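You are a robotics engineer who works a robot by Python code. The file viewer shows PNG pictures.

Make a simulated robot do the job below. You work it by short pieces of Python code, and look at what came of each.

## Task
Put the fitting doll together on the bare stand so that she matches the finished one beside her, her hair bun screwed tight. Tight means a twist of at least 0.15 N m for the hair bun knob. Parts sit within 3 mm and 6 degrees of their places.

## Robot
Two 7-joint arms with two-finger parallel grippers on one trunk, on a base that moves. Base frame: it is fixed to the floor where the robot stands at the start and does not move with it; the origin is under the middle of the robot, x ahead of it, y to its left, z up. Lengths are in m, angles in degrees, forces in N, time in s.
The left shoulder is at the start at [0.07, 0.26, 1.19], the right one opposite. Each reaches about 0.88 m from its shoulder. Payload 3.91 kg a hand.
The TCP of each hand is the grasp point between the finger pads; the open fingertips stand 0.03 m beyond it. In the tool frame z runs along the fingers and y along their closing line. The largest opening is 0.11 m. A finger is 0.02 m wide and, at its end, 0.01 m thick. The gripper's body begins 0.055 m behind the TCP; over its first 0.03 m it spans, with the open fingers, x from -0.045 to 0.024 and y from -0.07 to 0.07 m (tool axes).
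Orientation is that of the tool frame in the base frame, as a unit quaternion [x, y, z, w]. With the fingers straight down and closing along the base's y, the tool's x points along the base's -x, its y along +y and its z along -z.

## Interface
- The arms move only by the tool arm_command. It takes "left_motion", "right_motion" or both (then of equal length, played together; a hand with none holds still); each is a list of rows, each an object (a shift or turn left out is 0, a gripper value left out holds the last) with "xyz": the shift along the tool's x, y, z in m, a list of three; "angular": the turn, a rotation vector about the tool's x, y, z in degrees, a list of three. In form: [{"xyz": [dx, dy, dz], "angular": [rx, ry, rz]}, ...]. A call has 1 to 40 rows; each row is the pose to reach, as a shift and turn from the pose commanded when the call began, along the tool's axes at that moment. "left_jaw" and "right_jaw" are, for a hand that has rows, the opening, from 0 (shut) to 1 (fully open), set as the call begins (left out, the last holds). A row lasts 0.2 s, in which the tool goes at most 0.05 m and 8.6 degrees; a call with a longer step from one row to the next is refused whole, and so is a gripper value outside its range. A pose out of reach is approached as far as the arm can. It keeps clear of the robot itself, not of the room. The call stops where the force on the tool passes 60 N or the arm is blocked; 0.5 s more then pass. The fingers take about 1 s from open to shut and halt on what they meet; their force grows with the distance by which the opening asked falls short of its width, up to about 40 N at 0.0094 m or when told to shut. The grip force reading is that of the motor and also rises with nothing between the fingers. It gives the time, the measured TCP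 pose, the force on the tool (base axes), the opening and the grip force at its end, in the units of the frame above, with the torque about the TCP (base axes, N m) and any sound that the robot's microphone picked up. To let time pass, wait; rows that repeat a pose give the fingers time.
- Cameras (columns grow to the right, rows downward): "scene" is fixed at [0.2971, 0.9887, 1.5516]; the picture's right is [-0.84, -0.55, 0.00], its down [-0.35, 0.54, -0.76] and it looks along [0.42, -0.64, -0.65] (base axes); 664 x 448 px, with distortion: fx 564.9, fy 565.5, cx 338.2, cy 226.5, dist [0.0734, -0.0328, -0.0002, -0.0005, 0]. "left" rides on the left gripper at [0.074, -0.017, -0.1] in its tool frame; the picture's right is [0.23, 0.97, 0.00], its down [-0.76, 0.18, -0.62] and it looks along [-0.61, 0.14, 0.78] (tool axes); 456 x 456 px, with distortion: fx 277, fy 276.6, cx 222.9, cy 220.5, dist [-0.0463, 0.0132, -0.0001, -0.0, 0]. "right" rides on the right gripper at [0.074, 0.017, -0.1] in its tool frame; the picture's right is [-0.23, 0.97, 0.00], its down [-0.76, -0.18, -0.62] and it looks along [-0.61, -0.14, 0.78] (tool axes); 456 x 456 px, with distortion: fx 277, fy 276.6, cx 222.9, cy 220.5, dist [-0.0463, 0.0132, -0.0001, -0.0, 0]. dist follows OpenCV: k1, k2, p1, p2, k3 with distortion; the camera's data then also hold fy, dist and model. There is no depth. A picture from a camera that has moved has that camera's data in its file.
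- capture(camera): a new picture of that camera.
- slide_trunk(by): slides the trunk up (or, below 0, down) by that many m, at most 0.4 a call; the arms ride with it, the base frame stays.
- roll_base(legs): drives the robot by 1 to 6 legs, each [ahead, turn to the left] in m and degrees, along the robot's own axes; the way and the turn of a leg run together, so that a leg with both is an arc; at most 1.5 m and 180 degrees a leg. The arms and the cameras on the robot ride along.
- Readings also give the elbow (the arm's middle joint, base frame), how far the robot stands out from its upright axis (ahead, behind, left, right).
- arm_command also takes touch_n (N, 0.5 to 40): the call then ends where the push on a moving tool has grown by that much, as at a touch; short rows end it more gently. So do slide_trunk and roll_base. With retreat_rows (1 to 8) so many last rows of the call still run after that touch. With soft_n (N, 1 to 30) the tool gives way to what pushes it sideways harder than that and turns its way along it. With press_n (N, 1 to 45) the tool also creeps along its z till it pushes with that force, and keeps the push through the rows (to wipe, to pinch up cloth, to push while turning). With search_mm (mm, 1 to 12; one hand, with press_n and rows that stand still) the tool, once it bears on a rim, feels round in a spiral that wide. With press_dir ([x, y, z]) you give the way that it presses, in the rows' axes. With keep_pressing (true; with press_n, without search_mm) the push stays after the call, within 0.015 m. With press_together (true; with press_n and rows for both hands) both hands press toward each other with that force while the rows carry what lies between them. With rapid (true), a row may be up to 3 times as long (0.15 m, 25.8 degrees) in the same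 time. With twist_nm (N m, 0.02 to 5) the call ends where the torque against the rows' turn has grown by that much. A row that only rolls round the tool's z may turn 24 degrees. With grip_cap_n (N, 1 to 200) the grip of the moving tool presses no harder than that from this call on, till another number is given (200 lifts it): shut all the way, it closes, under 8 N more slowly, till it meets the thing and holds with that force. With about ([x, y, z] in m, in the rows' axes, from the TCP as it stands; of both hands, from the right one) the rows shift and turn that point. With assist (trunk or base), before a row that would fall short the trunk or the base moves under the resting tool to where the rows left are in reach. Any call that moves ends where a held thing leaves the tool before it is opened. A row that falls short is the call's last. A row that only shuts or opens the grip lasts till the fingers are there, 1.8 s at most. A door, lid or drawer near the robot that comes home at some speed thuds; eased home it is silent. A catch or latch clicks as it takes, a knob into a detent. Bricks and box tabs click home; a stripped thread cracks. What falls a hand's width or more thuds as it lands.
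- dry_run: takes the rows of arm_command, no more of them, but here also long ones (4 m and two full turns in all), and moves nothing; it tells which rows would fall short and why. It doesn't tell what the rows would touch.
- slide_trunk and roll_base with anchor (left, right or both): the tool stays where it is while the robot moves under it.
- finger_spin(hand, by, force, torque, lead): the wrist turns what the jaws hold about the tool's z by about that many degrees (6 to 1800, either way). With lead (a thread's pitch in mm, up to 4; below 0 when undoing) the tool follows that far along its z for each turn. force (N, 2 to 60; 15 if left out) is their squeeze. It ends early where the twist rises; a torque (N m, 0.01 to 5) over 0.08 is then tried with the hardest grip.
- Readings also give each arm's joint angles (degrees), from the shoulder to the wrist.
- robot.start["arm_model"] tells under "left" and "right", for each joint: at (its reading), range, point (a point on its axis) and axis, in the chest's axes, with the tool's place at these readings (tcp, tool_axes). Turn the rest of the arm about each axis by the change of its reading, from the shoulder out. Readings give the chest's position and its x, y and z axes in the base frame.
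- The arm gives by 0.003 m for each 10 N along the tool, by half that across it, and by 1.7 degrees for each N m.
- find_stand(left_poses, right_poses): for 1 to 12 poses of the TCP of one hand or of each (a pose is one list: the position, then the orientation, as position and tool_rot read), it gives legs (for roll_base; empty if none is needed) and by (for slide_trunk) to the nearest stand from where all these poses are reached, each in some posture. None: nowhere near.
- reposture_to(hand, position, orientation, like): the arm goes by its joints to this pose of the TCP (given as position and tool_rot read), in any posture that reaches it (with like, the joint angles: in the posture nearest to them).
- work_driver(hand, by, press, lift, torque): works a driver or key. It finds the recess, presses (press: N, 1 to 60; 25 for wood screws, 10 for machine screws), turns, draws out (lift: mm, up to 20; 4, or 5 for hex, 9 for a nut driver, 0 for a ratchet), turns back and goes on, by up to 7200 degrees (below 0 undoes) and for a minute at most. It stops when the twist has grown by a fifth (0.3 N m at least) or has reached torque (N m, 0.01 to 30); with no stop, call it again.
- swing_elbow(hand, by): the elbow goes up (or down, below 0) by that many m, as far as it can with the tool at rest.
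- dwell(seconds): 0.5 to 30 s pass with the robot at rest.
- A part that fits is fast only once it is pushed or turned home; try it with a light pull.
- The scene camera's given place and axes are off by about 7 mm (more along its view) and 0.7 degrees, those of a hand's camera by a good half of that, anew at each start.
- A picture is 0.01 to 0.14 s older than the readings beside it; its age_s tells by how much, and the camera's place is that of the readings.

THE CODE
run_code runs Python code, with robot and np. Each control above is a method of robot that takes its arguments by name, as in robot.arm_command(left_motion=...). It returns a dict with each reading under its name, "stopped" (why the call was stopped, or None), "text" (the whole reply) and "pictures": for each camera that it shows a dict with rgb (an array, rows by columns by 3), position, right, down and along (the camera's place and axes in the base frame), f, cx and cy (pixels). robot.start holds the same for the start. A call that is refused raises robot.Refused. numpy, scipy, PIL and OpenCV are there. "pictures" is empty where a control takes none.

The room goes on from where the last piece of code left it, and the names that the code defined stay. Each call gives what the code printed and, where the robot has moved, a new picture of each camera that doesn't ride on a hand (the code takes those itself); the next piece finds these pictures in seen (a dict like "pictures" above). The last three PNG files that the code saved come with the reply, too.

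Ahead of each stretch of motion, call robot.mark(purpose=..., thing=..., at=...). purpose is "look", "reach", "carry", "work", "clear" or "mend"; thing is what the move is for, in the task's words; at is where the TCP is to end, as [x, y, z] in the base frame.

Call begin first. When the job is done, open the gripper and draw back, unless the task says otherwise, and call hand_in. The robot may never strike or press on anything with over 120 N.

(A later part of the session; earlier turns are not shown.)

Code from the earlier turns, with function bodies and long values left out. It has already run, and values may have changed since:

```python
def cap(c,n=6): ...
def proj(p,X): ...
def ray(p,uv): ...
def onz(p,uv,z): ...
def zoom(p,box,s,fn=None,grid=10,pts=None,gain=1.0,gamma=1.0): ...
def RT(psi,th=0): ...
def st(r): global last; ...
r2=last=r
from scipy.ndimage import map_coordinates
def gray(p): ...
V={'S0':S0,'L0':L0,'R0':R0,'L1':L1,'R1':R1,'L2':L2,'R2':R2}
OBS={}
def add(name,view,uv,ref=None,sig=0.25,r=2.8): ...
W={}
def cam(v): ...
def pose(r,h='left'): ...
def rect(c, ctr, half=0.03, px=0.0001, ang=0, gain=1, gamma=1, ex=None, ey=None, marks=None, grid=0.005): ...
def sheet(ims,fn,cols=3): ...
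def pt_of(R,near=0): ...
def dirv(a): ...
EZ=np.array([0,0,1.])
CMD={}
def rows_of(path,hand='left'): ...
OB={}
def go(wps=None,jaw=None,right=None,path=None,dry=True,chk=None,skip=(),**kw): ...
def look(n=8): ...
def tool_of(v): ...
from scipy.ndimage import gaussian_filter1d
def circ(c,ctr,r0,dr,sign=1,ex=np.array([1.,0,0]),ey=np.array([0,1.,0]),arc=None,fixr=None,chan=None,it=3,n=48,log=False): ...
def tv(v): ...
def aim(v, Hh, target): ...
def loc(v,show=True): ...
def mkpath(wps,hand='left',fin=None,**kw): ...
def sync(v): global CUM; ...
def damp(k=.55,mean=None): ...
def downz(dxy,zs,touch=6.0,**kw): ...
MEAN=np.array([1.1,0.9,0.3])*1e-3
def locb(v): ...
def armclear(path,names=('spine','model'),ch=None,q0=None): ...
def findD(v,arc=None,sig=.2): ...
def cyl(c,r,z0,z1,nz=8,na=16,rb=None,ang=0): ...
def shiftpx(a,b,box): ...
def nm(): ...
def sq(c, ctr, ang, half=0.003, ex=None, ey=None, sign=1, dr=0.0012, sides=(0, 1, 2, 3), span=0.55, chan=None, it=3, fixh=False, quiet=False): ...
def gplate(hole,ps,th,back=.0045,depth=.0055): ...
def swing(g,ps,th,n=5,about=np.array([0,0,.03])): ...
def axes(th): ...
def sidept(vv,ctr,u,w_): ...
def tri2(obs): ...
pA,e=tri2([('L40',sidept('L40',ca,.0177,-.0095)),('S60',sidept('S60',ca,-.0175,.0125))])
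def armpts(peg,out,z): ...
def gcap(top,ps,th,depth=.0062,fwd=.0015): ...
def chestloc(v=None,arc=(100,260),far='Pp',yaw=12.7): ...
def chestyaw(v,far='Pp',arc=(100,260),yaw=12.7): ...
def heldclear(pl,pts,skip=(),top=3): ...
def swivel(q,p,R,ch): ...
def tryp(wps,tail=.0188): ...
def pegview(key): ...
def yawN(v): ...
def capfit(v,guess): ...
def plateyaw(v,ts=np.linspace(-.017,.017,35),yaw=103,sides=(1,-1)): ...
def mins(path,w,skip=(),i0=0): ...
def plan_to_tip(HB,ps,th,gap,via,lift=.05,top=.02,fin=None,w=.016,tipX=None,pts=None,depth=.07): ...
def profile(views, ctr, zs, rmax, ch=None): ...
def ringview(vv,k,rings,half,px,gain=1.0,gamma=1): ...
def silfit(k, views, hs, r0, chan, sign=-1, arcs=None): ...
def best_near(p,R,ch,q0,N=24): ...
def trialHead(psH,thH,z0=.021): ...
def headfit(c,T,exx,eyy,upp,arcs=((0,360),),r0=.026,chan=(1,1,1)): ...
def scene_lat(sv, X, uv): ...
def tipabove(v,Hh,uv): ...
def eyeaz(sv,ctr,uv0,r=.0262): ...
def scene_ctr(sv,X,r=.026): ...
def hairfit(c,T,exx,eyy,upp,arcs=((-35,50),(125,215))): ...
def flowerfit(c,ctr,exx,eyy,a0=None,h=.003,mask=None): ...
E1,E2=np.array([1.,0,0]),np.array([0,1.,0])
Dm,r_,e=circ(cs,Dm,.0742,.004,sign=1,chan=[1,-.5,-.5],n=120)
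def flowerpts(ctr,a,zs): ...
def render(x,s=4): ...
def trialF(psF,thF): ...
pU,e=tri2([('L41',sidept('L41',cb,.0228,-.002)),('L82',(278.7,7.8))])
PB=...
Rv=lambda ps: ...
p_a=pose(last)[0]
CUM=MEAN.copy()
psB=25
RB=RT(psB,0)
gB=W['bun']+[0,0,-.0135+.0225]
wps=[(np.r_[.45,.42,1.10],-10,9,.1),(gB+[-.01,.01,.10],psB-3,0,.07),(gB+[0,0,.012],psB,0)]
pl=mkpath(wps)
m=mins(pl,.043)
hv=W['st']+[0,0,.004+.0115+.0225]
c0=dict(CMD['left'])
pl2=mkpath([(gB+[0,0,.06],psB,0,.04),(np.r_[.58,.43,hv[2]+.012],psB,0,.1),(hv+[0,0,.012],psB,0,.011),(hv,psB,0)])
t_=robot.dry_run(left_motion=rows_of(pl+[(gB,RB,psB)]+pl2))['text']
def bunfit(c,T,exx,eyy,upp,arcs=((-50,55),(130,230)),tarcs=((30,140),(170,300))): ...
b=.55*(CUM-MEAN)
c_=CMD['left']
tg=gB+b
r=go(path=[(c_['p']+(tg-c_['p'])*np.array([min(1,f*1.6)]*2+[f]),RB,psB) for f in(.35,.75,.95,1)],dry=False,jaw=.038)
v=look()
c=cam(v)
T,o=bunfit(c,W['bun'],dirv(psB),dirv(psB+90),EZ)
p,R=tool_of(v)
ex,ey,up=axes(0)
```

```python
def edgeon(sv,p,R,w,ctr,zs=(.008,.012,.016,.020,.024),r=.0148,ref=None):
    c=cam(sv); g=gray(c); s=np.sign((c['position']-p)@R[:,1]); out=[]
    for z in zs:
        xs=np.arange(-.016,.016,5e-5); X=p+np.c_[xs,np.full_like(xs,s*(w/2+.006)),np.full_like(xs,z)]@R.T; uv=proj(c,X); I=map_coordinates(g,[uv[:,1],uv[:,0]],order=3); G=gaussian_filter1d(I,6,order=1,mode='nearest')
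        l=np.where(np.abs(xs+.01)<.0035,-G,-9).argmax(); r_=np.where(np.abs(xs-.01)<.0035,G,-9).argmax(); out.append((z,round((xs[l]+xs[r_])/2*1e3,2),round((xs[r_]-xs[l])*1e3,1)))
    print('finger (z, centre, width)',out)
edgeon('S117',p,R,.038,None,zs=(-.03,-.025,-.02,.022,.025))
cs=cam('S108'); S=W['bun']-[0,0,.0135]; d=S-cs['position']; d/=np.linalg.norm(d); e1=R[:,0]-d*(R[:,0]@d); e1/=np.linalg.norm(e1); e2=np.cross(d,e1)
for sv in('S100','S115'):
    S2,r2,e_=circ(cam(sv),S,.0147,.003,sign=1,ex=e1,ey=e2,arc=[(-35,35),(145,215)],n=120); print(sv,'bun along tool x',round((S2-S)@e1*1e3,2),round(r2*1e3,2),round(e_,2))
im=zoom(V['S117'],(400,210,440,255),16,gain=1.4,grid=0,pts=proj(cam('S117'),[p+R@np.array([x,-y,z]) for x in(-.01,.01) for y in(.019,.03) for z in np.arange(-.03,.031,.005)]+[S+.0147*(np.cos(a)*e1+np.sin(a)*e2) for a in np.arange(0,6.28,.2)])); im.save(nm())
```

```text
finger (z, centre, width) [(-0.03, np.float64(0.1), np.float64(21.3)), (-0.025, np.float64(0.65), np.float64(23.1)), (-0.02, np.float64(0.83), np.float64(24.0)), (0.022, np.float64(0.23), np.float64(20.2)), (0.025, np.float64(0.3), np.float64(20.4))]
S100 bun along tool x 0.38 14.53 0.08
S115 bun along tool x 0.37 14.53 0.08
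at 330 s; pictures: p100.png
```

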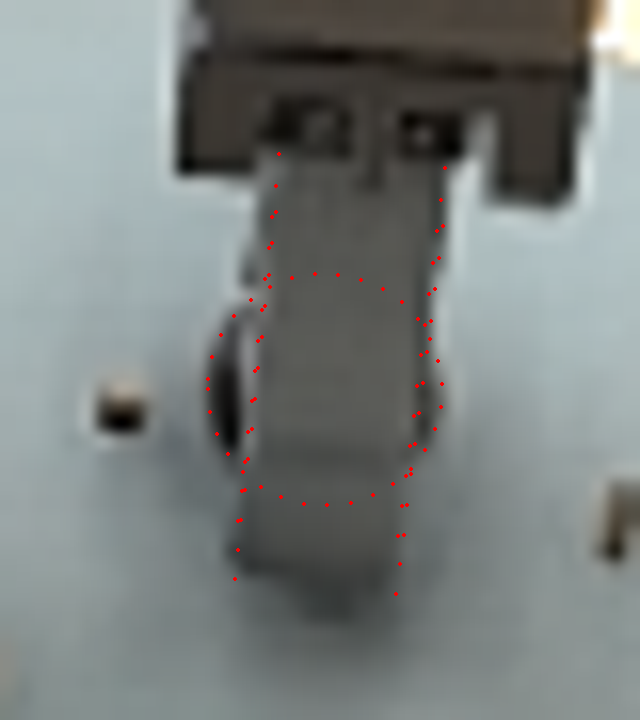

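```python
sync(v); c_=CMD['left']; d=R@np.array([.0005,-.0001,.0005])+.2*(CUM-MEAN); print(d*1e3)
r=go(path=[(c_['p']+d,c_['R'],c_['psi'])],jaw=0,dry=False,grip_cap_n=20)
v=look(); t=tv(v); G=np.array([0,0,.0092]); H,o=bunfit(t,G,ex,ey,up); print(H*1e3); vB=v
H0,o0=bunfit(tv('L117'),np.array([.0004,-.0001,.0097]),ex,ey,up)
sheet([rect(t,H,half=.026,px=.00008,ex=-ey,ey=ex,grid=.005,gain=1.6),rect(tv('L117'),H0,half=.026,px=.00008,ex=-ey,ey=ex,grid=.005,gain=1.6)],nm())
```

```text
sync L117 [-0.87  0.39 -0.62] cum [1.2 0.1 2.1] [24.93 -0.05]
[ 0.4273  0.1455 -0.1488]
t 331.3 stopped None | L [0.633, 0.1723, 0.8228] [0.976, 0.216, -0.001, 0.001] F [0.0, -0.5, -1.0] T [-0.02, 0.02, 0.0] w 0.0295 gf 17.8 q [60.1, 9.4, -106.3, 47.0, -54.8, -7.9, -25.5] chest [0.0926, -0.0004, 1.4215]
  >> ["left joints allow a turn about the tool's z of: [170.0, -350.0]"]
   read-cmd mm [-0.3 -1.   0.2] deg [-0.14  0.09 -0.04] rows 1
top r 7.08 e 0.06; ball r 14.05 e 0.06; centre offset ahead 0.58 left 0.16
[0.3019 0.1895 9.2   ]
top r 7.06 e 0.04; ball r 14.51 e 0.11; centre offset ahead 0.12 left -0.00
at 331 s; pictures: scene, p101.png
```

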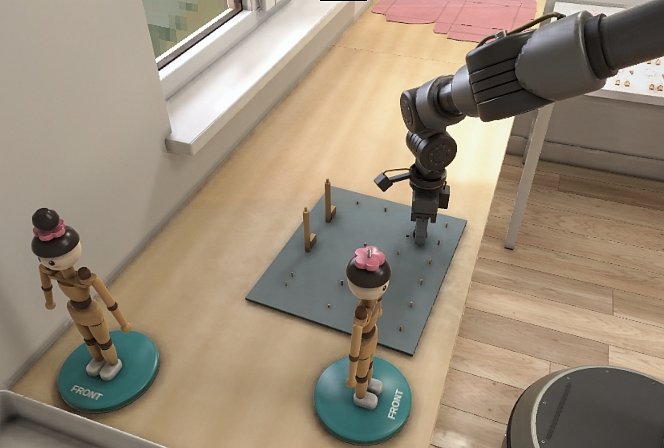

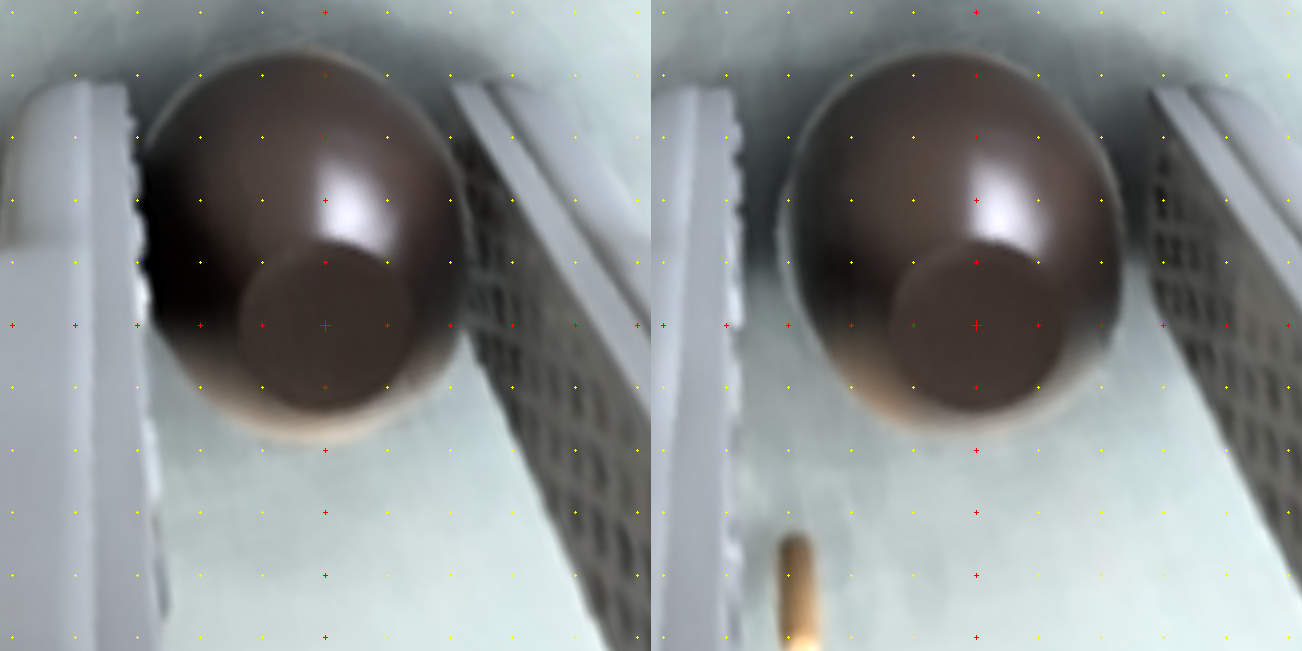

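```python
HBUN=.0251; HB=H-up*HBUN; HB[1]=0; OB.pop('bun',None)
pl,ok=plan_to_tip(HB,psB,0,.004,[(.66,(.01,0),.012,.6,.1)],lift=.06,top=.012,w=.03,depth=.011)
m=mins(pl,.03)
if ok and min(x[0] for k,x in m.items())>8:
    robot.mark(purpose='carry',thing='hair bun',at=(pl[-1][0]-[0,0,.005]).tolist()); r=go(path=pl,dry=False)
    v=look(); findD(v); c=cam(v)
    zoom(V[v],(100,0,400,260),4,nm(),grid=20,pts=proj(c,[W['c1'],W['st']]),gain=1.2)
    print('aim',aim(v,HB,W['st'])*1e3); H2,o=bunfit(tv(v),H,ex,ey,up); print(H2*1e3)
    V['S119']=cap('scene',16); zoom(V['S119'],(335,205,405,295),10,nm(),gain=1.3)
```

```text
16 {'spine': (14.5, 15), 'flowerD': (19.9, 15), 'pegs': (23.3, 1), 'pegU': (29.2, 1), 'hairD': (29.5, 15), 'pegA': (31.9, 1)}
arm clear {'spine': (109, 'fl', 18), 'model': (320, 'fl', 18)} end q [ 103.   70. -117.   94.  -75.    4.  -41.] min margin 3 err 0.0 elbow [0.32 0.6  1.44]
tail {'flowerD': (4.9, 3), 'spine': (11.2, 2), 'hairD': (14.8, 3), 'headD': (33.2, 3), 'neckD': (70.4, 3), 'capN': (74.2, 3)}
every row is in reach
[[50, -172, -31], [42, -137, -5], [31, -97, 12], [18, -55, 17], [7, -23, 17], [1, -4, 15], [0, -1, 7], [0, -1, 5]]
t 335.0 stopped None | L [0.5386, 0.5508, 1.136] [0.976, 0.216, 0.0, 0.001] F [0.8, -0.2, -0.1] T [0.02, -0.03, 0.01] w 0.0295 gf 18.1 q [107.9, 69.7, -120.0, 95.2, -76.3, 5.0, -40.5] chest [0.0919, 0.0, 1.4221]
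  >> ["left joints allow a turn about the tool's z of: [130.0, -210.0]"]
   read-cmd mm [-1.4 -0.3  0.8] deg [-0.11 -0.02 -0.04] rows 16
disc L119 23 [ 0.89 -0.77  0.  ] r 74.85 e 0.08
aim [ 0.2507  0.6003 -6.786 ]
top r 7.20 e 0.04; ball r 14.54 e 0.08; centre offset ahead -0.09 left -0.04
[0.4143 0.2743 9.2   ]
at 335 s; pictures: scene, p102.png, p103.png
```

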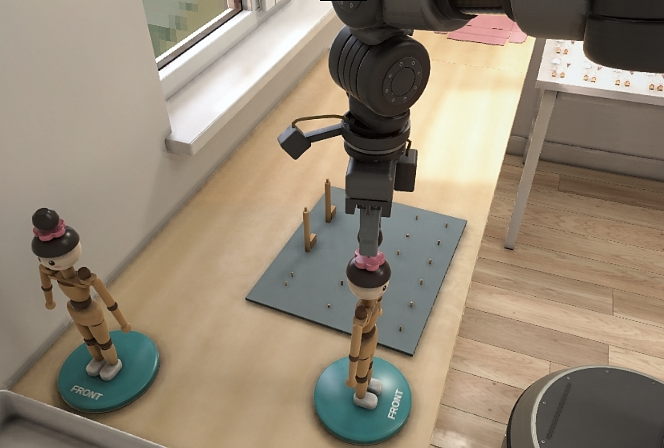

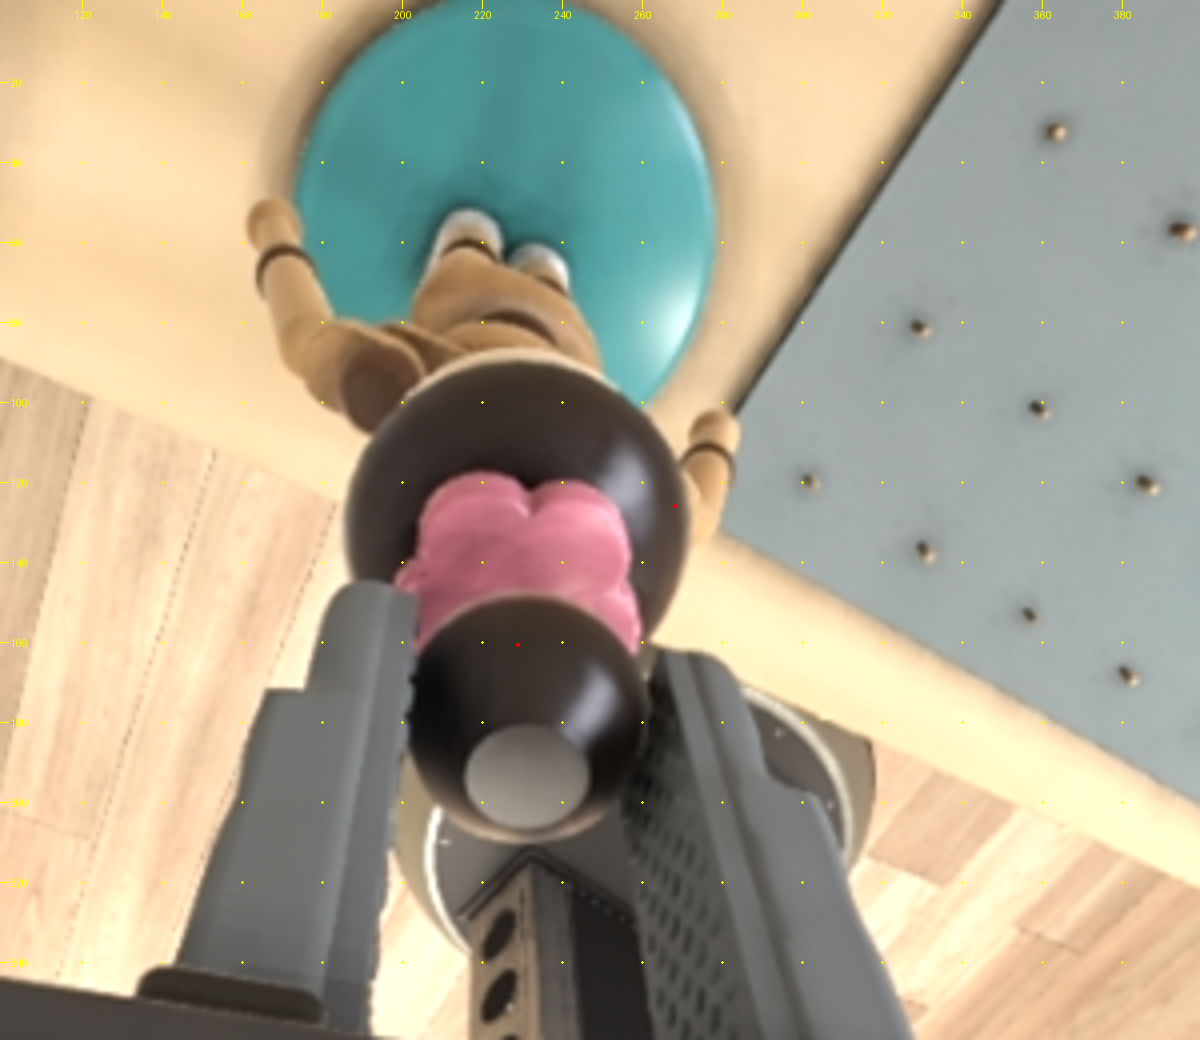

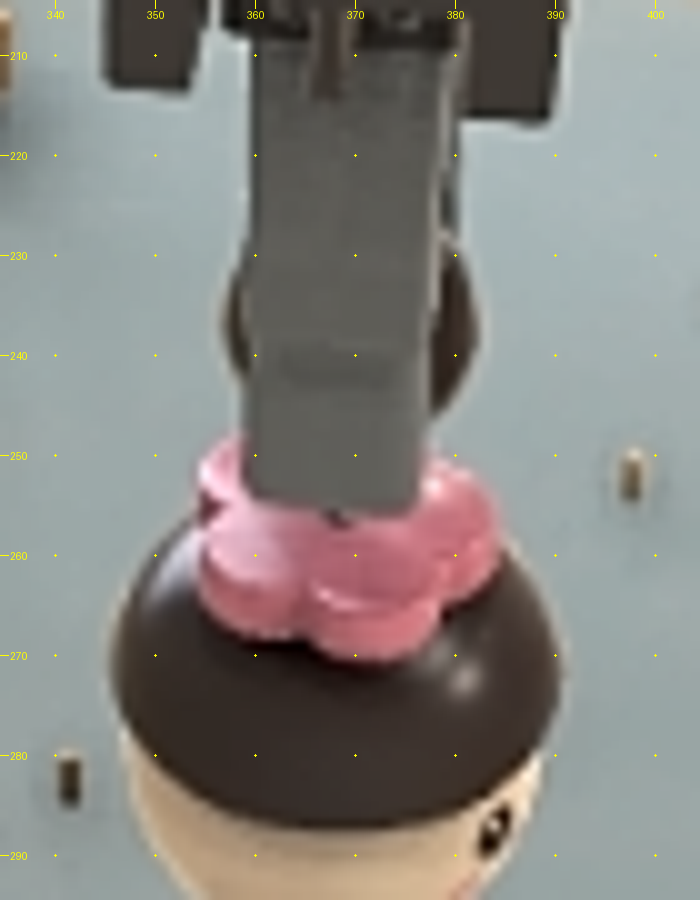

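```python
def scene_ball(sv,S,r=.0146,arc=((-22,22),(160,200))):
    c=cam(sv); d=S-c['position']; d/=np.linalg.norm(d); e1=np.cross(d,EZ); e1/=np.linalg.norm(e1); e2=np.cross(e1,d); g=gray(c); out=[]
    for h in(-.002,0,.002):
        xs=np.arange(-.02,.02,5e-5); uv=proj(c,S+h*e2+xs[:,None]*e1); I=map_coordinates(g,[uv[:,1],uv[:,0]],order=3); G=gaussian_filter1d(I,5,order=1,mode='nearest')
        l=np.where(np.abs(xs+r)<.003,-G,-9).argmax(); r_=np.where(np.abs(xs-r)<.003,G,-9).argmax(); out.append(((xs[l]+xs[r_])/2*1e3,(xs[r_]-xs[l])*1e3))
    return np.mean(out,0),e1
def scene_tip(sv):
    c=cam(sv); d=W['st']-c['position']; e1=np.cross(d,EZ); e1/=np.linalg.norm(e1); g=c['f32']@np.array([1,-1.,0]); out=[]
    for h in(.003,.005,.007):
        xs=np.arange(-.006,.006,5e-5); uv=proj(c,W['st']-h*EZ+xs[:,None]*e1); I=map_coordinates(g,[uv[:,1],uv[:,0]],order=3); G=gaussian_filter1d(I,5,order=1,mode='nearest')
        l=np.where(xs<0,-G,-9).argmax(); r_=np.where(xs>0,G,-9).argmax(); out.append(((xs[l]+xs[r_])/2*1e3,(xs[r_]-xs[l])*1e3))
    return np.mean(out,0)
TIPS=np.mean([scene_tip(s) for s in('S115','S116','S117')],0); print('tip by scene',TIPS)
def doll_loc(v):
    ps=CMD['left']['psi']; findD(v); loc(v,False); c=cam(v)
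    B,r2,e2=circ(c,W['hairD'],.0279,.003,sign=1,arc=[(ps-95,ps+95)],n=120,log=True); print('hair rim',np.round((B-W['hairD'])*1e3,2),round(r2*1e3,2),round(e2,2)); add('hairD',v,proj(c,B),sig=.4); loc(v)
doll_loc(v); p,R=tool_of(v)
FX=flowerfit(cam(v),np.r_[W['st'][:2],1.0813],E1,E2,a0=68,mask=lambda a:np.abs((a-psB+180)%360-180)<85)
s,e1=scene_ball('S119',p+R@(H-up*.0135)); print('bun by scene minus by hand',s,'e1',e1)
d=aim(v,HB,W['st']); print('aim by hand',d*1e3,' along e1',d@e1*1e3,' by scene',d@e1*1e3-(s[0]-TIPS[0]))
```

```text
tip by scene [0.0694 4.5389]
disc L119 23 [ 0.89 -0.77  0.  ] r 74.85 e 0.08
hair rim [-0.22 -0.01  0.  ] 27.8 0.08
loc L119 [-0.32  0.38 -0.07  0.01  0.02 -0.  ] {'disc': [-0.3, 0.1], 'hairD': [0.0, -0.1]}
flower [ 0.54  0.92 67.57  9.32  9.54] mod72 67.6 e 0.09 84
bun by scene minus by hand [ 0.05 29.4 ] e1 [-0.8748 -0.4845  0.    ]
aim by hand [ 0.6199  0.1868 -6.7246]  along e1 -0.6327612541378659  by scene -0.6133168096940321
at 335 s; pictures: none, as the robot has not moved
```

```python
sync(v); d=aim(v,HB,W['st'])+damp(.5); print(d*1e3,damp(.5)*1e3); g_=-d[2]
r=downz(d,[.002,g_-.0015,g_,g_+.0015,g_+.003,g_+.005,g_+.007,g_+.009,g_+.0105],touch=4)
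def bunstate(tag=''):
    v=look(); doll_loc(v); p,R=tool_of(v); t=tv(v); T,o=bunfit(t,H,ex,ey,up); print(tag,'top in tool',np.round(T*1e3,2),'bottom vs tip',np.round(((p+R@HB)-W['st'])*1e3,2)); return v
v=bunstate(); V['S120']=cap('scene',16); p,R=tool_of(v); print(scene_ball('S120',np.r_[W['st'][:2],(p+R@(H-up*.0135))[2]]))
zoom(V['S120'],(335,205,405,295),10,nm(),gain=1.3); zoom(V[v],(150,60,310,230),6,nm(),grid=20,gain=1.2)
```

```text
sync L119 [-0.87  0.63  1.84] cum [0.3 0.8 3.9] [25.05  0.22]
[ 0.2257  0.1153 -6.7246] [-0.3942 -0.0715  0.    ]
t 337.2 stopped stopped in row 9 (left hand): the force on the tool changed by as much as was asked; the commanded pose now lies on the row's line, as far along as the tool got | L [0.5391, 0.5509, 1.1201] [0.976, 0.217, 0.0, 0.001] F [-0.3, -0.6, -1.1] T [-0.01, 0.0, 0.02] w 0.0295 gf 18.3 q [105.6, 69.4, -120.2, 94.5, -74.0, 4.2, -40.7] chest [0.0918, 0.0001, 1.4221]
  >> ["left joints allow a turn about the tool's z of: [130.0, -210.0]", "stopped in row 9 (left hand): the force on the tool changed by as much as was asked; the commanded pose now lies on the row's line, as far along as the tool got"]
   read-cmd mm [0. 0. 0.] deg [-0.11 -0.02  0.07] rows 9
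disc L120 25 [-0.42 -0.06  0.  ] r 74.68 e 0.09
hair rim [0.52 0.44 0.  ] 27.66 0.05
loc L120 [-0.07 -0.22  0.34  0.01 -0.01  0.  ] {'disc': [0.0, -0.4], 'hairD': [0.0, 0.2]}
top r 7.19 e 0.04; ball r 14.48 e 0.06; centre offset ahead -0.12 left 0.05
 top in tool [0.48 0.17 9.2 ] bottom vs tip [-0.41  0.05 -9.18]
(array([ 0.3667, 29.6333]), array([-0.8741, -0.4857,  0.    ]))
at 337 s; pictures: scene, p104.png, p105.png
```

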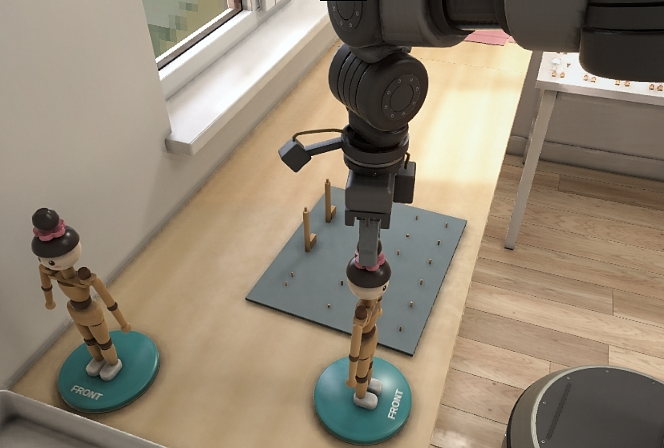

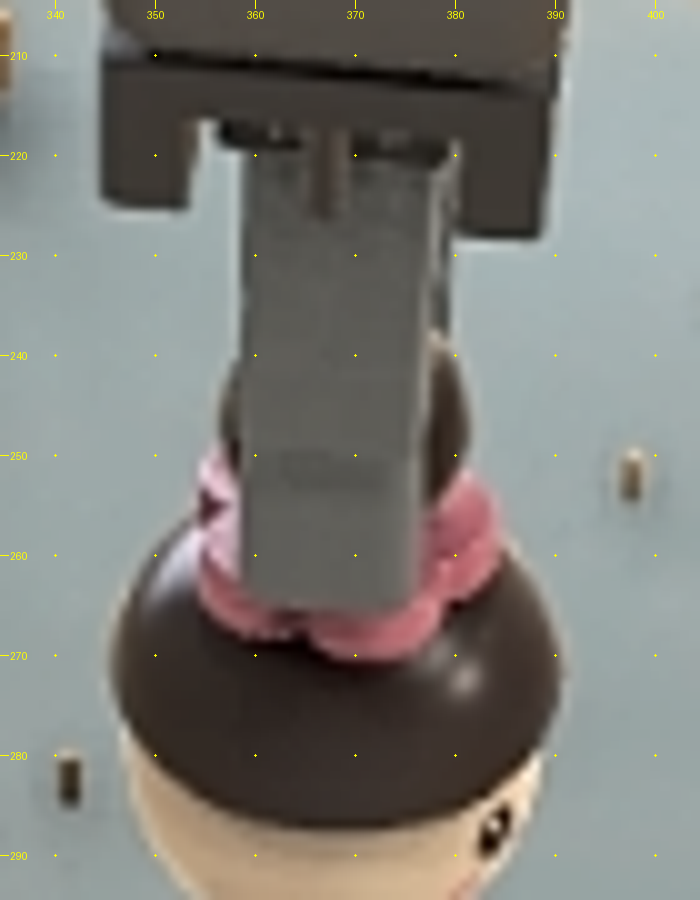

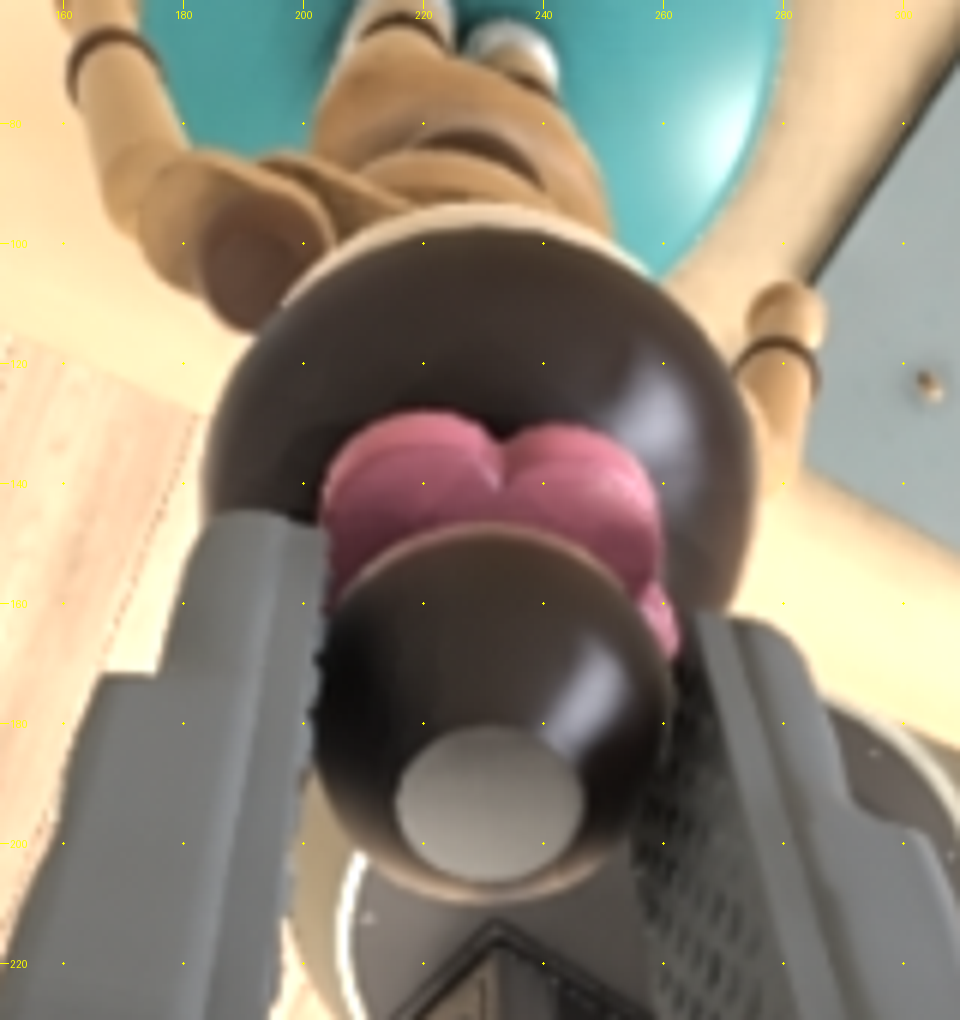

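```python
def bunz(sv,xy,z0,arc):
    c=cam(sv); S=np.r_[xy,z0]
    for it in range(2):
        d=S-c['position']; d/=np.linalg.norm(d); e1=np.cross(d,EZ); e1/=np.linalg.norm(e1); e2=np.cross(e1,d)
        S2,r2,e=circ(c,S,.0146,.003,sign=1,ex=e1,ey=e2,arc=arc,n=120,fixr=.0146); S=S+EZ*((S2-S)@e2)/(EZ@e2)
    print(sv,'bun centre z %.4f lateral %.2f e %.2f'%(S[2],(S2-S)@e1*1e3,e)); return S[2]
zM=bunz('S115',Dm[:2]-.0009*dirv(67)[:2],1.097,[(-10,200)])
v120=v; robot.mark(purpose='work',thing='hair bun',at=(CMD['left']['p']-[0,0,.002]).tolist())
r=robot.finger_spin(hand='left',by=360,force=15,torque=0.22,lead=0.8); st(r); print(r['text'])
p,R=pose(r); CMD['left']=dict(p=p,R=R,psi=pt_of(R,25)[0]); print(CMD['left']['psi'])
v=look(); doll_loc(v); p,R=tool_of(v); T,o=bunfit(tv(v),H,ex,ey,up); print('top in tool',T*1e3,'world',p+R@T)
V['S121']=cap('scene',16); print(shiftpx('S120','S121',(305,385,420,447)))
sheet([zoom(V[s],(335,215,405,330),8,gain=1.3) for s in('S120','S121')],nm()); zoom(V[v],(150,60,310,230),6,nm(),grid=20,gain=1.2)
```

```text
S115 bun centre z 1.0971 lateral -0.50 e 0.14
t 366.1 stopped None | L [0.5404, 0.5513, 1.1179] [0.976, 0.217, 0.002, 0.005] F [0.3, 1.0, -0.6] T [-0.04, -0.02, -0.02] w 0.0452 gf 0.1 q [85.3, 71.4, -90.8, 92.4, -84.2, -1.4, -44.0] chest [0.0918, 0.0001, 1.4221]
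time_s: 366.1
left_position: [0.5404, 0.5513, 1.1179]
left_tool_rot: [0.976, 0.217, 0.002, 0.005]
left_wrist_force: [0.3, 1.0, -0.6]
left_mean force: [-0.18, -0.05, -0.06]
left_ft_torque: [-0.04, -0.02, -0.02]
left_grip_width: 0.0452
left_gripper_force: 0.1
left_joint angles: [85.3, 71.4, -90.8, 92.4, -84.2, -1.4, -44.0]
left_elbow: [0.3117, 0.6066, 1.4087]
right_position: [0.4584, -0.2211, 1.3156]
right_tool_rot: [0.26, 0.966, -0.002, 0.0]
right_wrist_force: [-0.3, 0.1, -1.0]
right_mean force: [-0.09, 0.04, 0.07]
right_ft_torque: [0.0, 0.02, 0.02]
right_grip_width: 0.11
right_gripper_force: 0.1
right_joint angles: [131.4, 35.6, -106.5, 139.3, -69.8, 27.9, -136.1]
right_elbow: [0.4117, -0.456, 1.6268]
trunk travel left (down, up): [-0.932, 0.008]
robot x, y, heading: [0.091, 0.0052, 0.1]
stands out: [0.532, 0.284, 0.673, 0.529]
chest position: [0.0918, 0.0001, 1.4221]
chest axes: [[1.0, -0.0004, -0.0001], [0.0004, 1.0, -0.0001], [0.0001, 0.0001, 1.0]]
fingers rolled: 360.0
strokes: 4
25.06951838140091
disc L121 23 [0.46 0.44 0.  ] r 74.56 e 0.05
hair rim [0.51 0.22 0.  ] 27.64 0.05
loc L121 [-0.59 -0.34  0.35 -0.01  0.   -0.  ] {'disc': [0.1, -0.1], 'hairD': [-0.1, 0.2]}
top r 7.13 e 0.04; ball r 14.53 e 0.07; centre offset ahead -0.10 left 0.10
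top in tool [0.0969 0.3935 9.2   ] world [0.5396 0.5516 1.1104]
(array([-0.03, -0.02]), np.float32(0.01), 1.0)
at 366 s; pictures: scene, p106.png, p107.png
```

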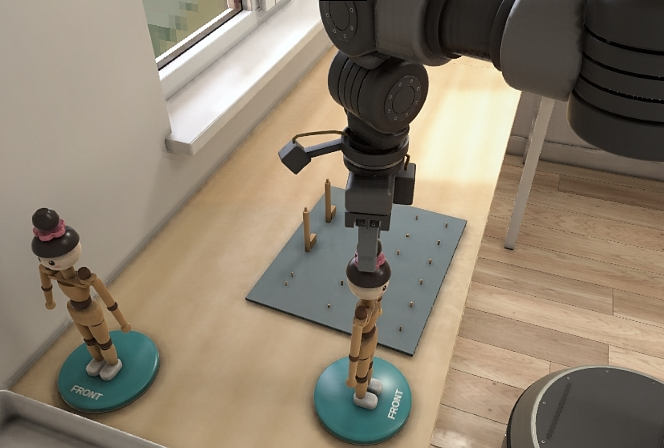

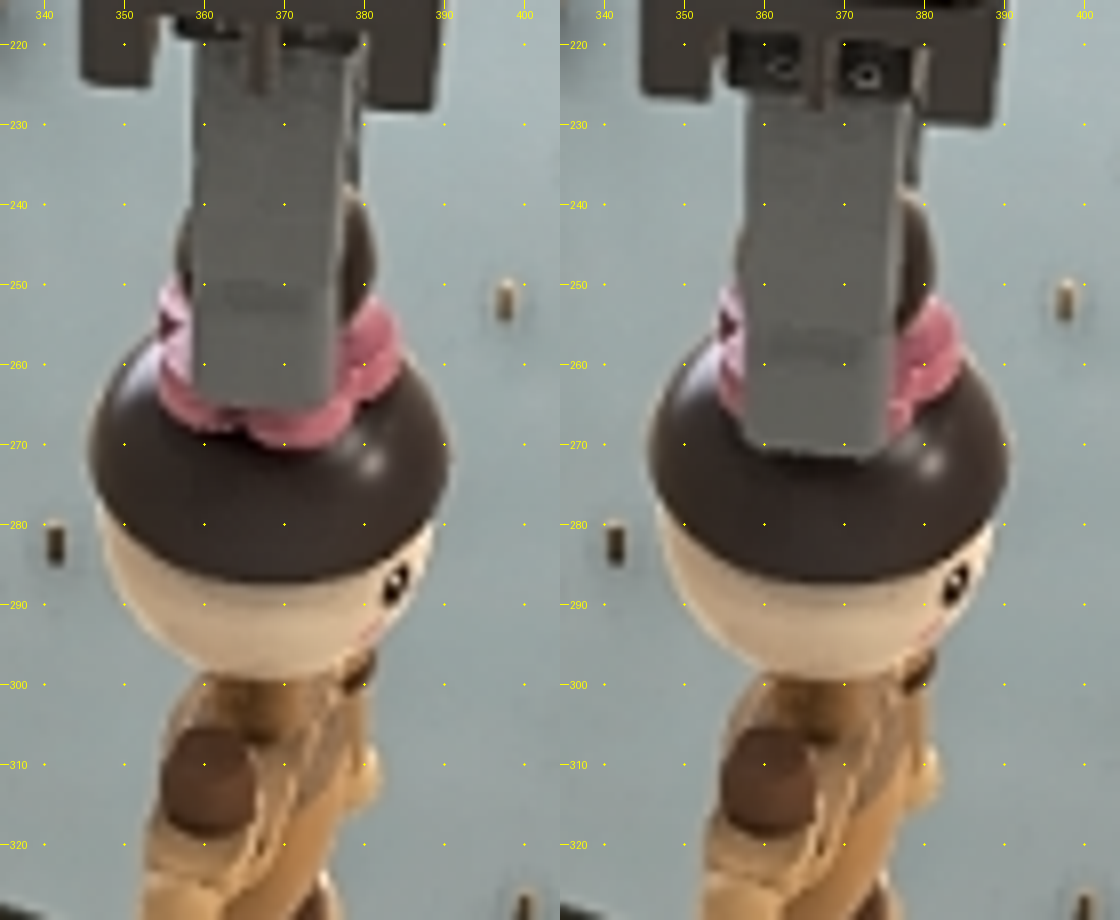

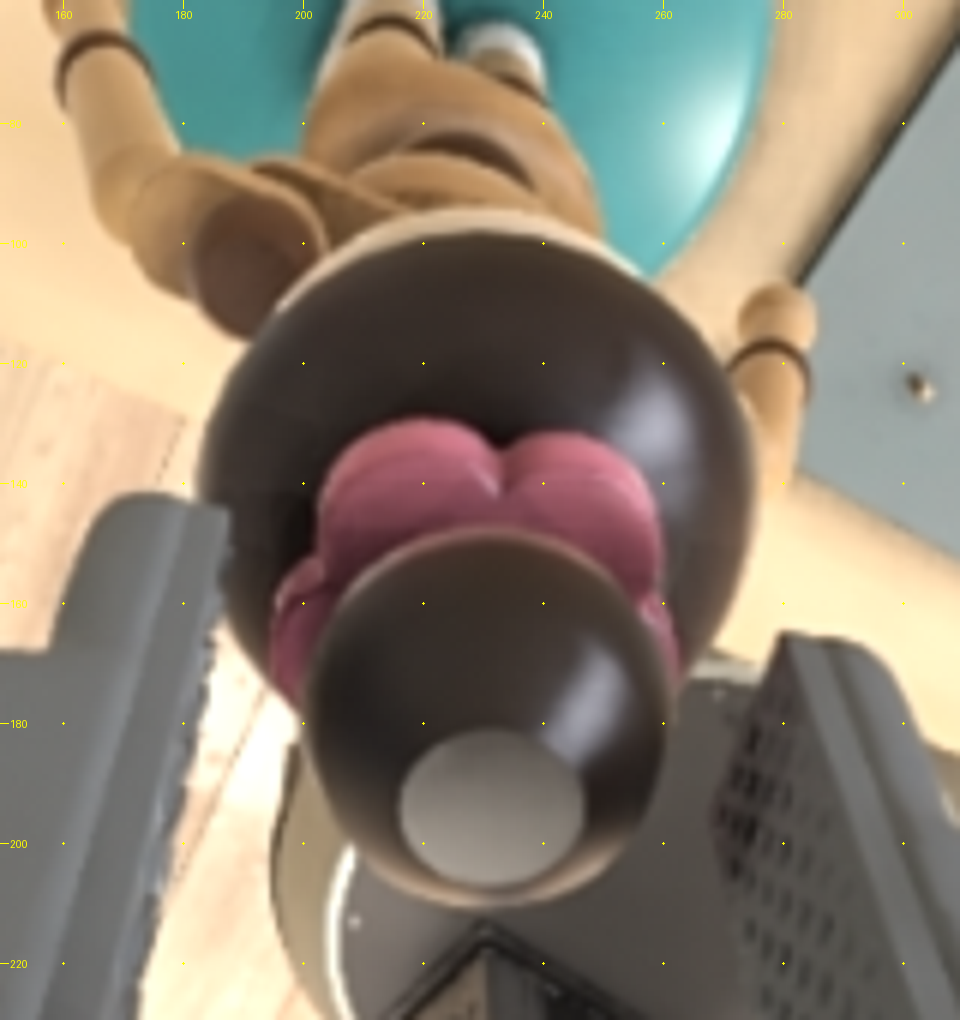

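```python
def edge_right(sv):
    g=gray(V[sv]); out=[]
    for y in np.arange(239,252.1,1):
        xs=np.arange(377,385,.05); I=map_coordinates(g,[np.full_like(xs,y),xs],order=3); G=gaussian_filter1d(I,4,order=1,mode='nearest'); out.append(xs[G.argmax()])
    return np.round(out,2)
for s in('S120','S121'): print(s,edge_right(s)); bunz(s,W['st'][:2],1.098,[(-15,38)])
print('model, same arc'); bunz('S115',Dm[:2]-.0009*dirv(67)[:2],1.097,[(-15,38)])
def bunheight(v):
    c=cam(v); t=tv(v); T,o=bunfit(t,H,ex,ey,up); d=ray(c,proj(t,T)); s_=np.linalg.lstsq(np.c_[EZ,-d],c['position']-np.r_[W['st'][:2],0],rcond=None)[0]
    FX=flowerfit(c,np.r_[W['st'][:2],1.0785],E1,E2,a0=68,mask=lambda a:np.abs((a-CMD['left']['psi']+180)%360-180)<60); print(v,'bun top z on the axis %.4f'%s_[0])
for vv in(v120,v): bunheight(vv)
print('board: bun top above board',W['bun'][2]-.788)
```

```text
S120 [379.45 379.6  380.25 380.4  380.55 380.7  381.   381.3  381.4  381.45 381.35 380.75 380.5  380.25]
S120 bun centre z 1.0991 lateral 0.58 e 0.13
S121 [377.35 378.65 379.5  380.35 380.45 380.55 380.7  381.   381.25 381.35 381.35 381.2  380.6  380.35]
S121 bun centre z 1.0975 lateral 0.61 e 0.14
model, same arc
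S115 bun centre z 1.0964 lateral -0.19 e 0.14
top r 7.19 e 0.04; ball r 14.48 e 0.06; centre offset ahead -0.12 left 0.05
flower [-0.33  0.22 67.64  9.51  9.72] mod72 67.6 e 0.08 60
L120 bun top z on the axis 1.1121
top r 7.13 e 0.04; ball r 14.53 e 0.07; centre offset ahead -0.10 left 0.10
flower [-0.36  0.13 67.86  9.49  9.68] mod72 67.9 e 0.08 60
L121 bun top z on the axis 1.1114
board: bun top above board 0.025093515832305235
at 366 s; pictures: none, as the robot has not moved
```

```python
import inspect
V['S122']=cap('scene',8)
from PIL import Image
n1=nm(); Image.fromarray(V['S122']['rgb']).resize((1328,896),Image.LANCZOS).save(n1); print(n1)
zoom(V['S122'],(290,200,450,448),4,nm())
```

```text
p108.png
at 366 s; pictures: p108.png, p109.png
```

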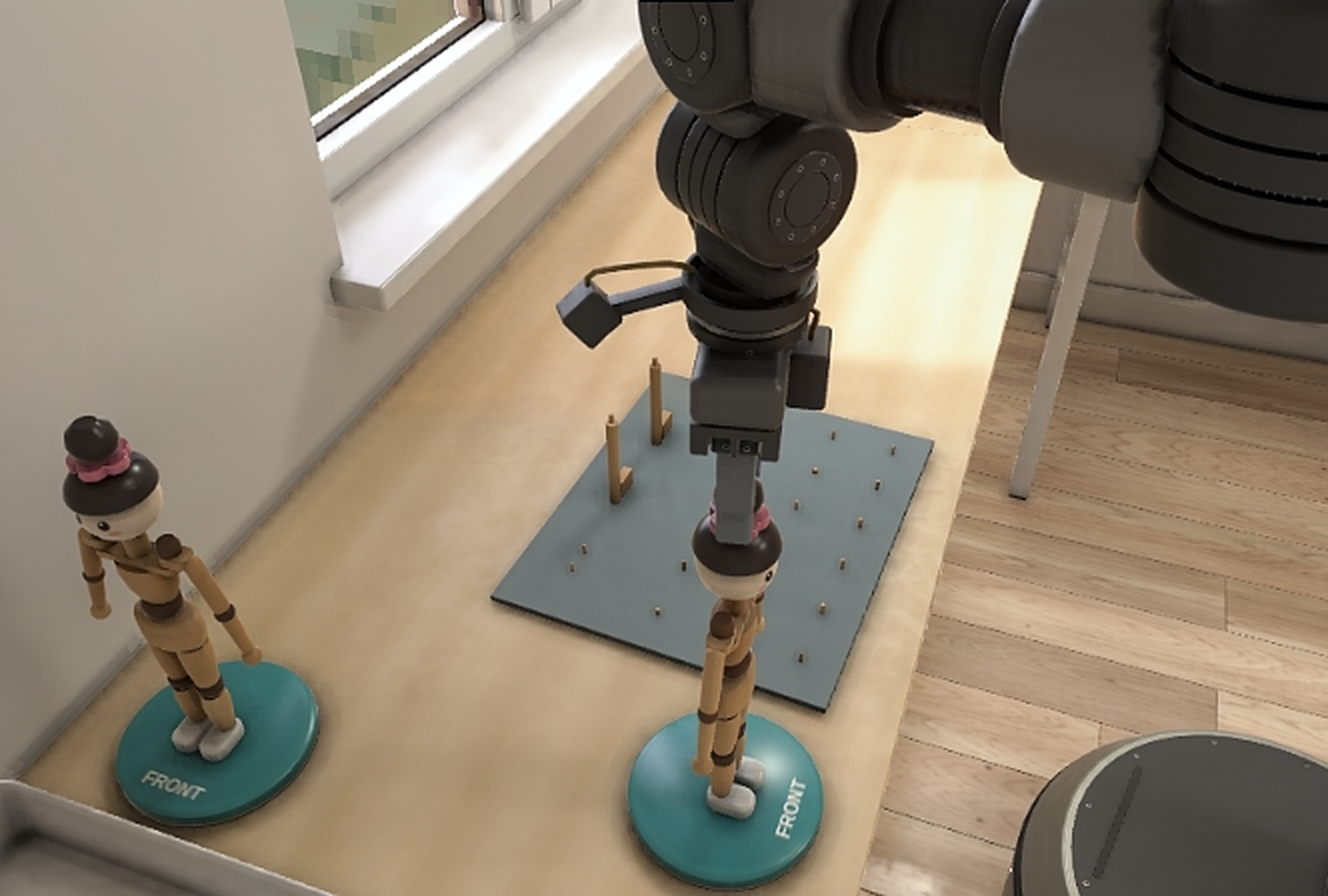

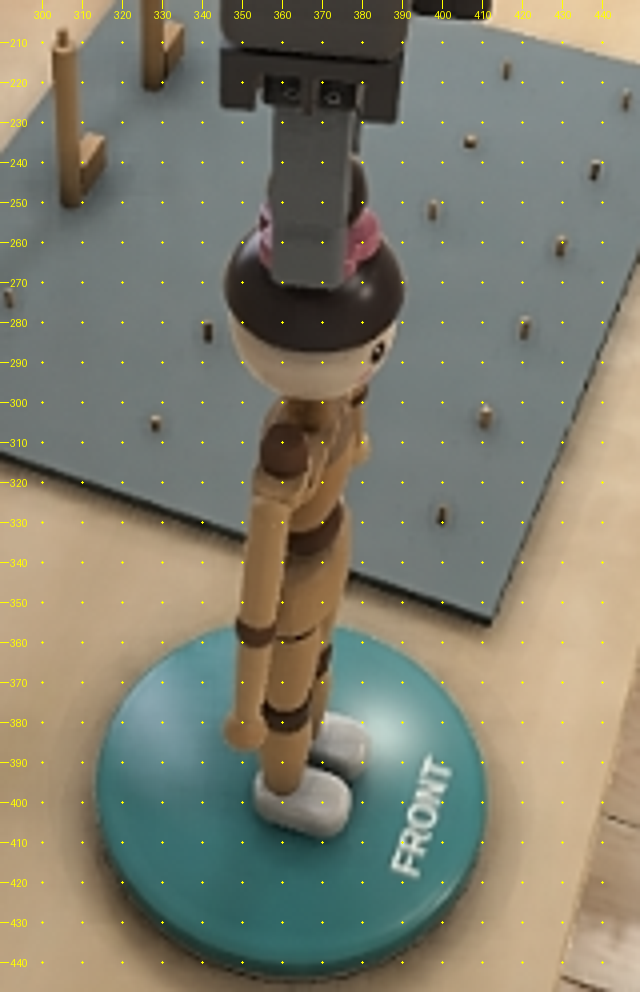

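```python
for sg in (1,-1):
    rows=[{'xyz':[0,0,0.001*i/5],'angular':[0,0,sg*18*i]} for i in range(1,6)]
    print(sg,robot.dry_run(left_motion=rows)['text'])
print(shiftpx('S120','S122',(305,385,420,447)))
```

```text
1 every row is in reach
-1 every row is in reach
(array([-0.03, -0.02]), np.float32(0.01), 1.0)
at 366 s; pictures: scene
```

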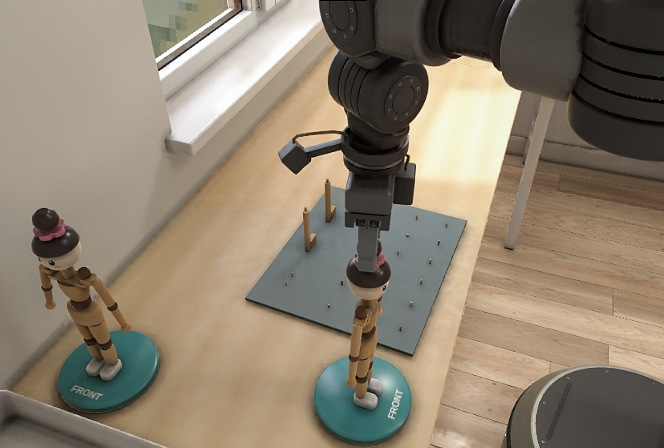

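```python
robot.mark(purpose='work',thing='hair bun',at=[0.5402,0.5520,1.1165])
r=robot.finger_spin(hand='left',by=720,force=15,torque=0.08,lead=0.8)
st(r); print(r['text'])
p,R=pose(r); CMD['left']=dict(p=p,R=R,psi=np.degrees(np.arctan2(R[1,0],R[0,0])))
print(CMD['left'])
V['S123']=cap('scene',8); v=look()
print(shiftpx('S120','S123',(305,385,420,447)))
print(eyeaz('S123',np.r_[W['st'][:2],1.045],(384.1,288.0)))
Image.fromarray(V[v]['rgb']).resize((912,912),Image.LANCZOS).save(nm())
zoom(V['S123'],(290,200,450,448),4,nm())
```

```text
t 418.9 stopped None | L [0.5394, 0.5511, 1.118] [0.977, 0.211, 0.009, 0.005] F [-0.2, -0.7, 0.1] T [0.0, 0.0, 0.0] w 0.0451 gf 0.0 q [84.3, 71.9, -89.9, 93.0, -83.6, -2.2, -44.6] chest [0.0919, 0.0001, 1.4221]
time_s: 418.9
left_position: [0.5394, 0.5511, 1.118]
left_tool_rot: [0.977, 0.211, 0.009, 0.005]
left_wrist_force: [-0.2, -0.7, 0.1]
left_mean force: [-0.03, -0.3, -0.36]
left_ft_torque: [0.0, 0.0, 0.0]
left_grip_width: 0.0451
left_gripper_force: 0.0
left_joint angles: [84.3, 71.9, -89.9, 93.0, -83.6, -2.2, -44.6]
left_elbow: [0.313, 0.6101, 1.4107]
right_position: [0.4584, -0.2211, 1.3155]
right_tool_rot: [0.26, 0.966, -0.002, 0.0]
right_wrist_force: [0.0, -0.9, -0.1]
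right_mean force: [-0.11, 0.16, 0.07]
right_ft_torque: [0.01, 0.02, 0.0]
right_grip_width: 0.11
right_gripper_force: 0.1
right_joint angles: [131.4, 35.6, -106.5, 139.3, -69.8, 27.9, -136.1]
right_elbow: [0.4117, -0.456, 1.6268]
trunk travel left (down, up): [-0.932, 0.008]
robot x, y, heading: [0.091, 0.0052, 0.1]
stands out: [0.531, 0.284, 0.674, 0.529]
chest position: [0.0919, 0.0001, 1.4221]
chest axes: [[1.0, -0.0004, -0.0002], [0.0004, 1.0, -0.0001], [0.0002, 0.0001, 1.0]]
fingers rolled: 720.0
strokes: 6
{'p': array([0.5394, 0.5511, 1.118 ]), 'R': array([[ 0.9107,  0.4126,  0.0197],
       [ 0.4127, -0.9108, -0.006 ],
       [ 0.0155,  0.0136, -0.9998]]), 'psi': np.float64(24.379707397311616)}
(array([-0.06, -0.02]), np.float32(0.02), 0.999)
(array([382.33, 283.07]), np.float64(168.6), np.float64(9.4))
at 419 s; pictures: scene, p110.png, p111.png
```

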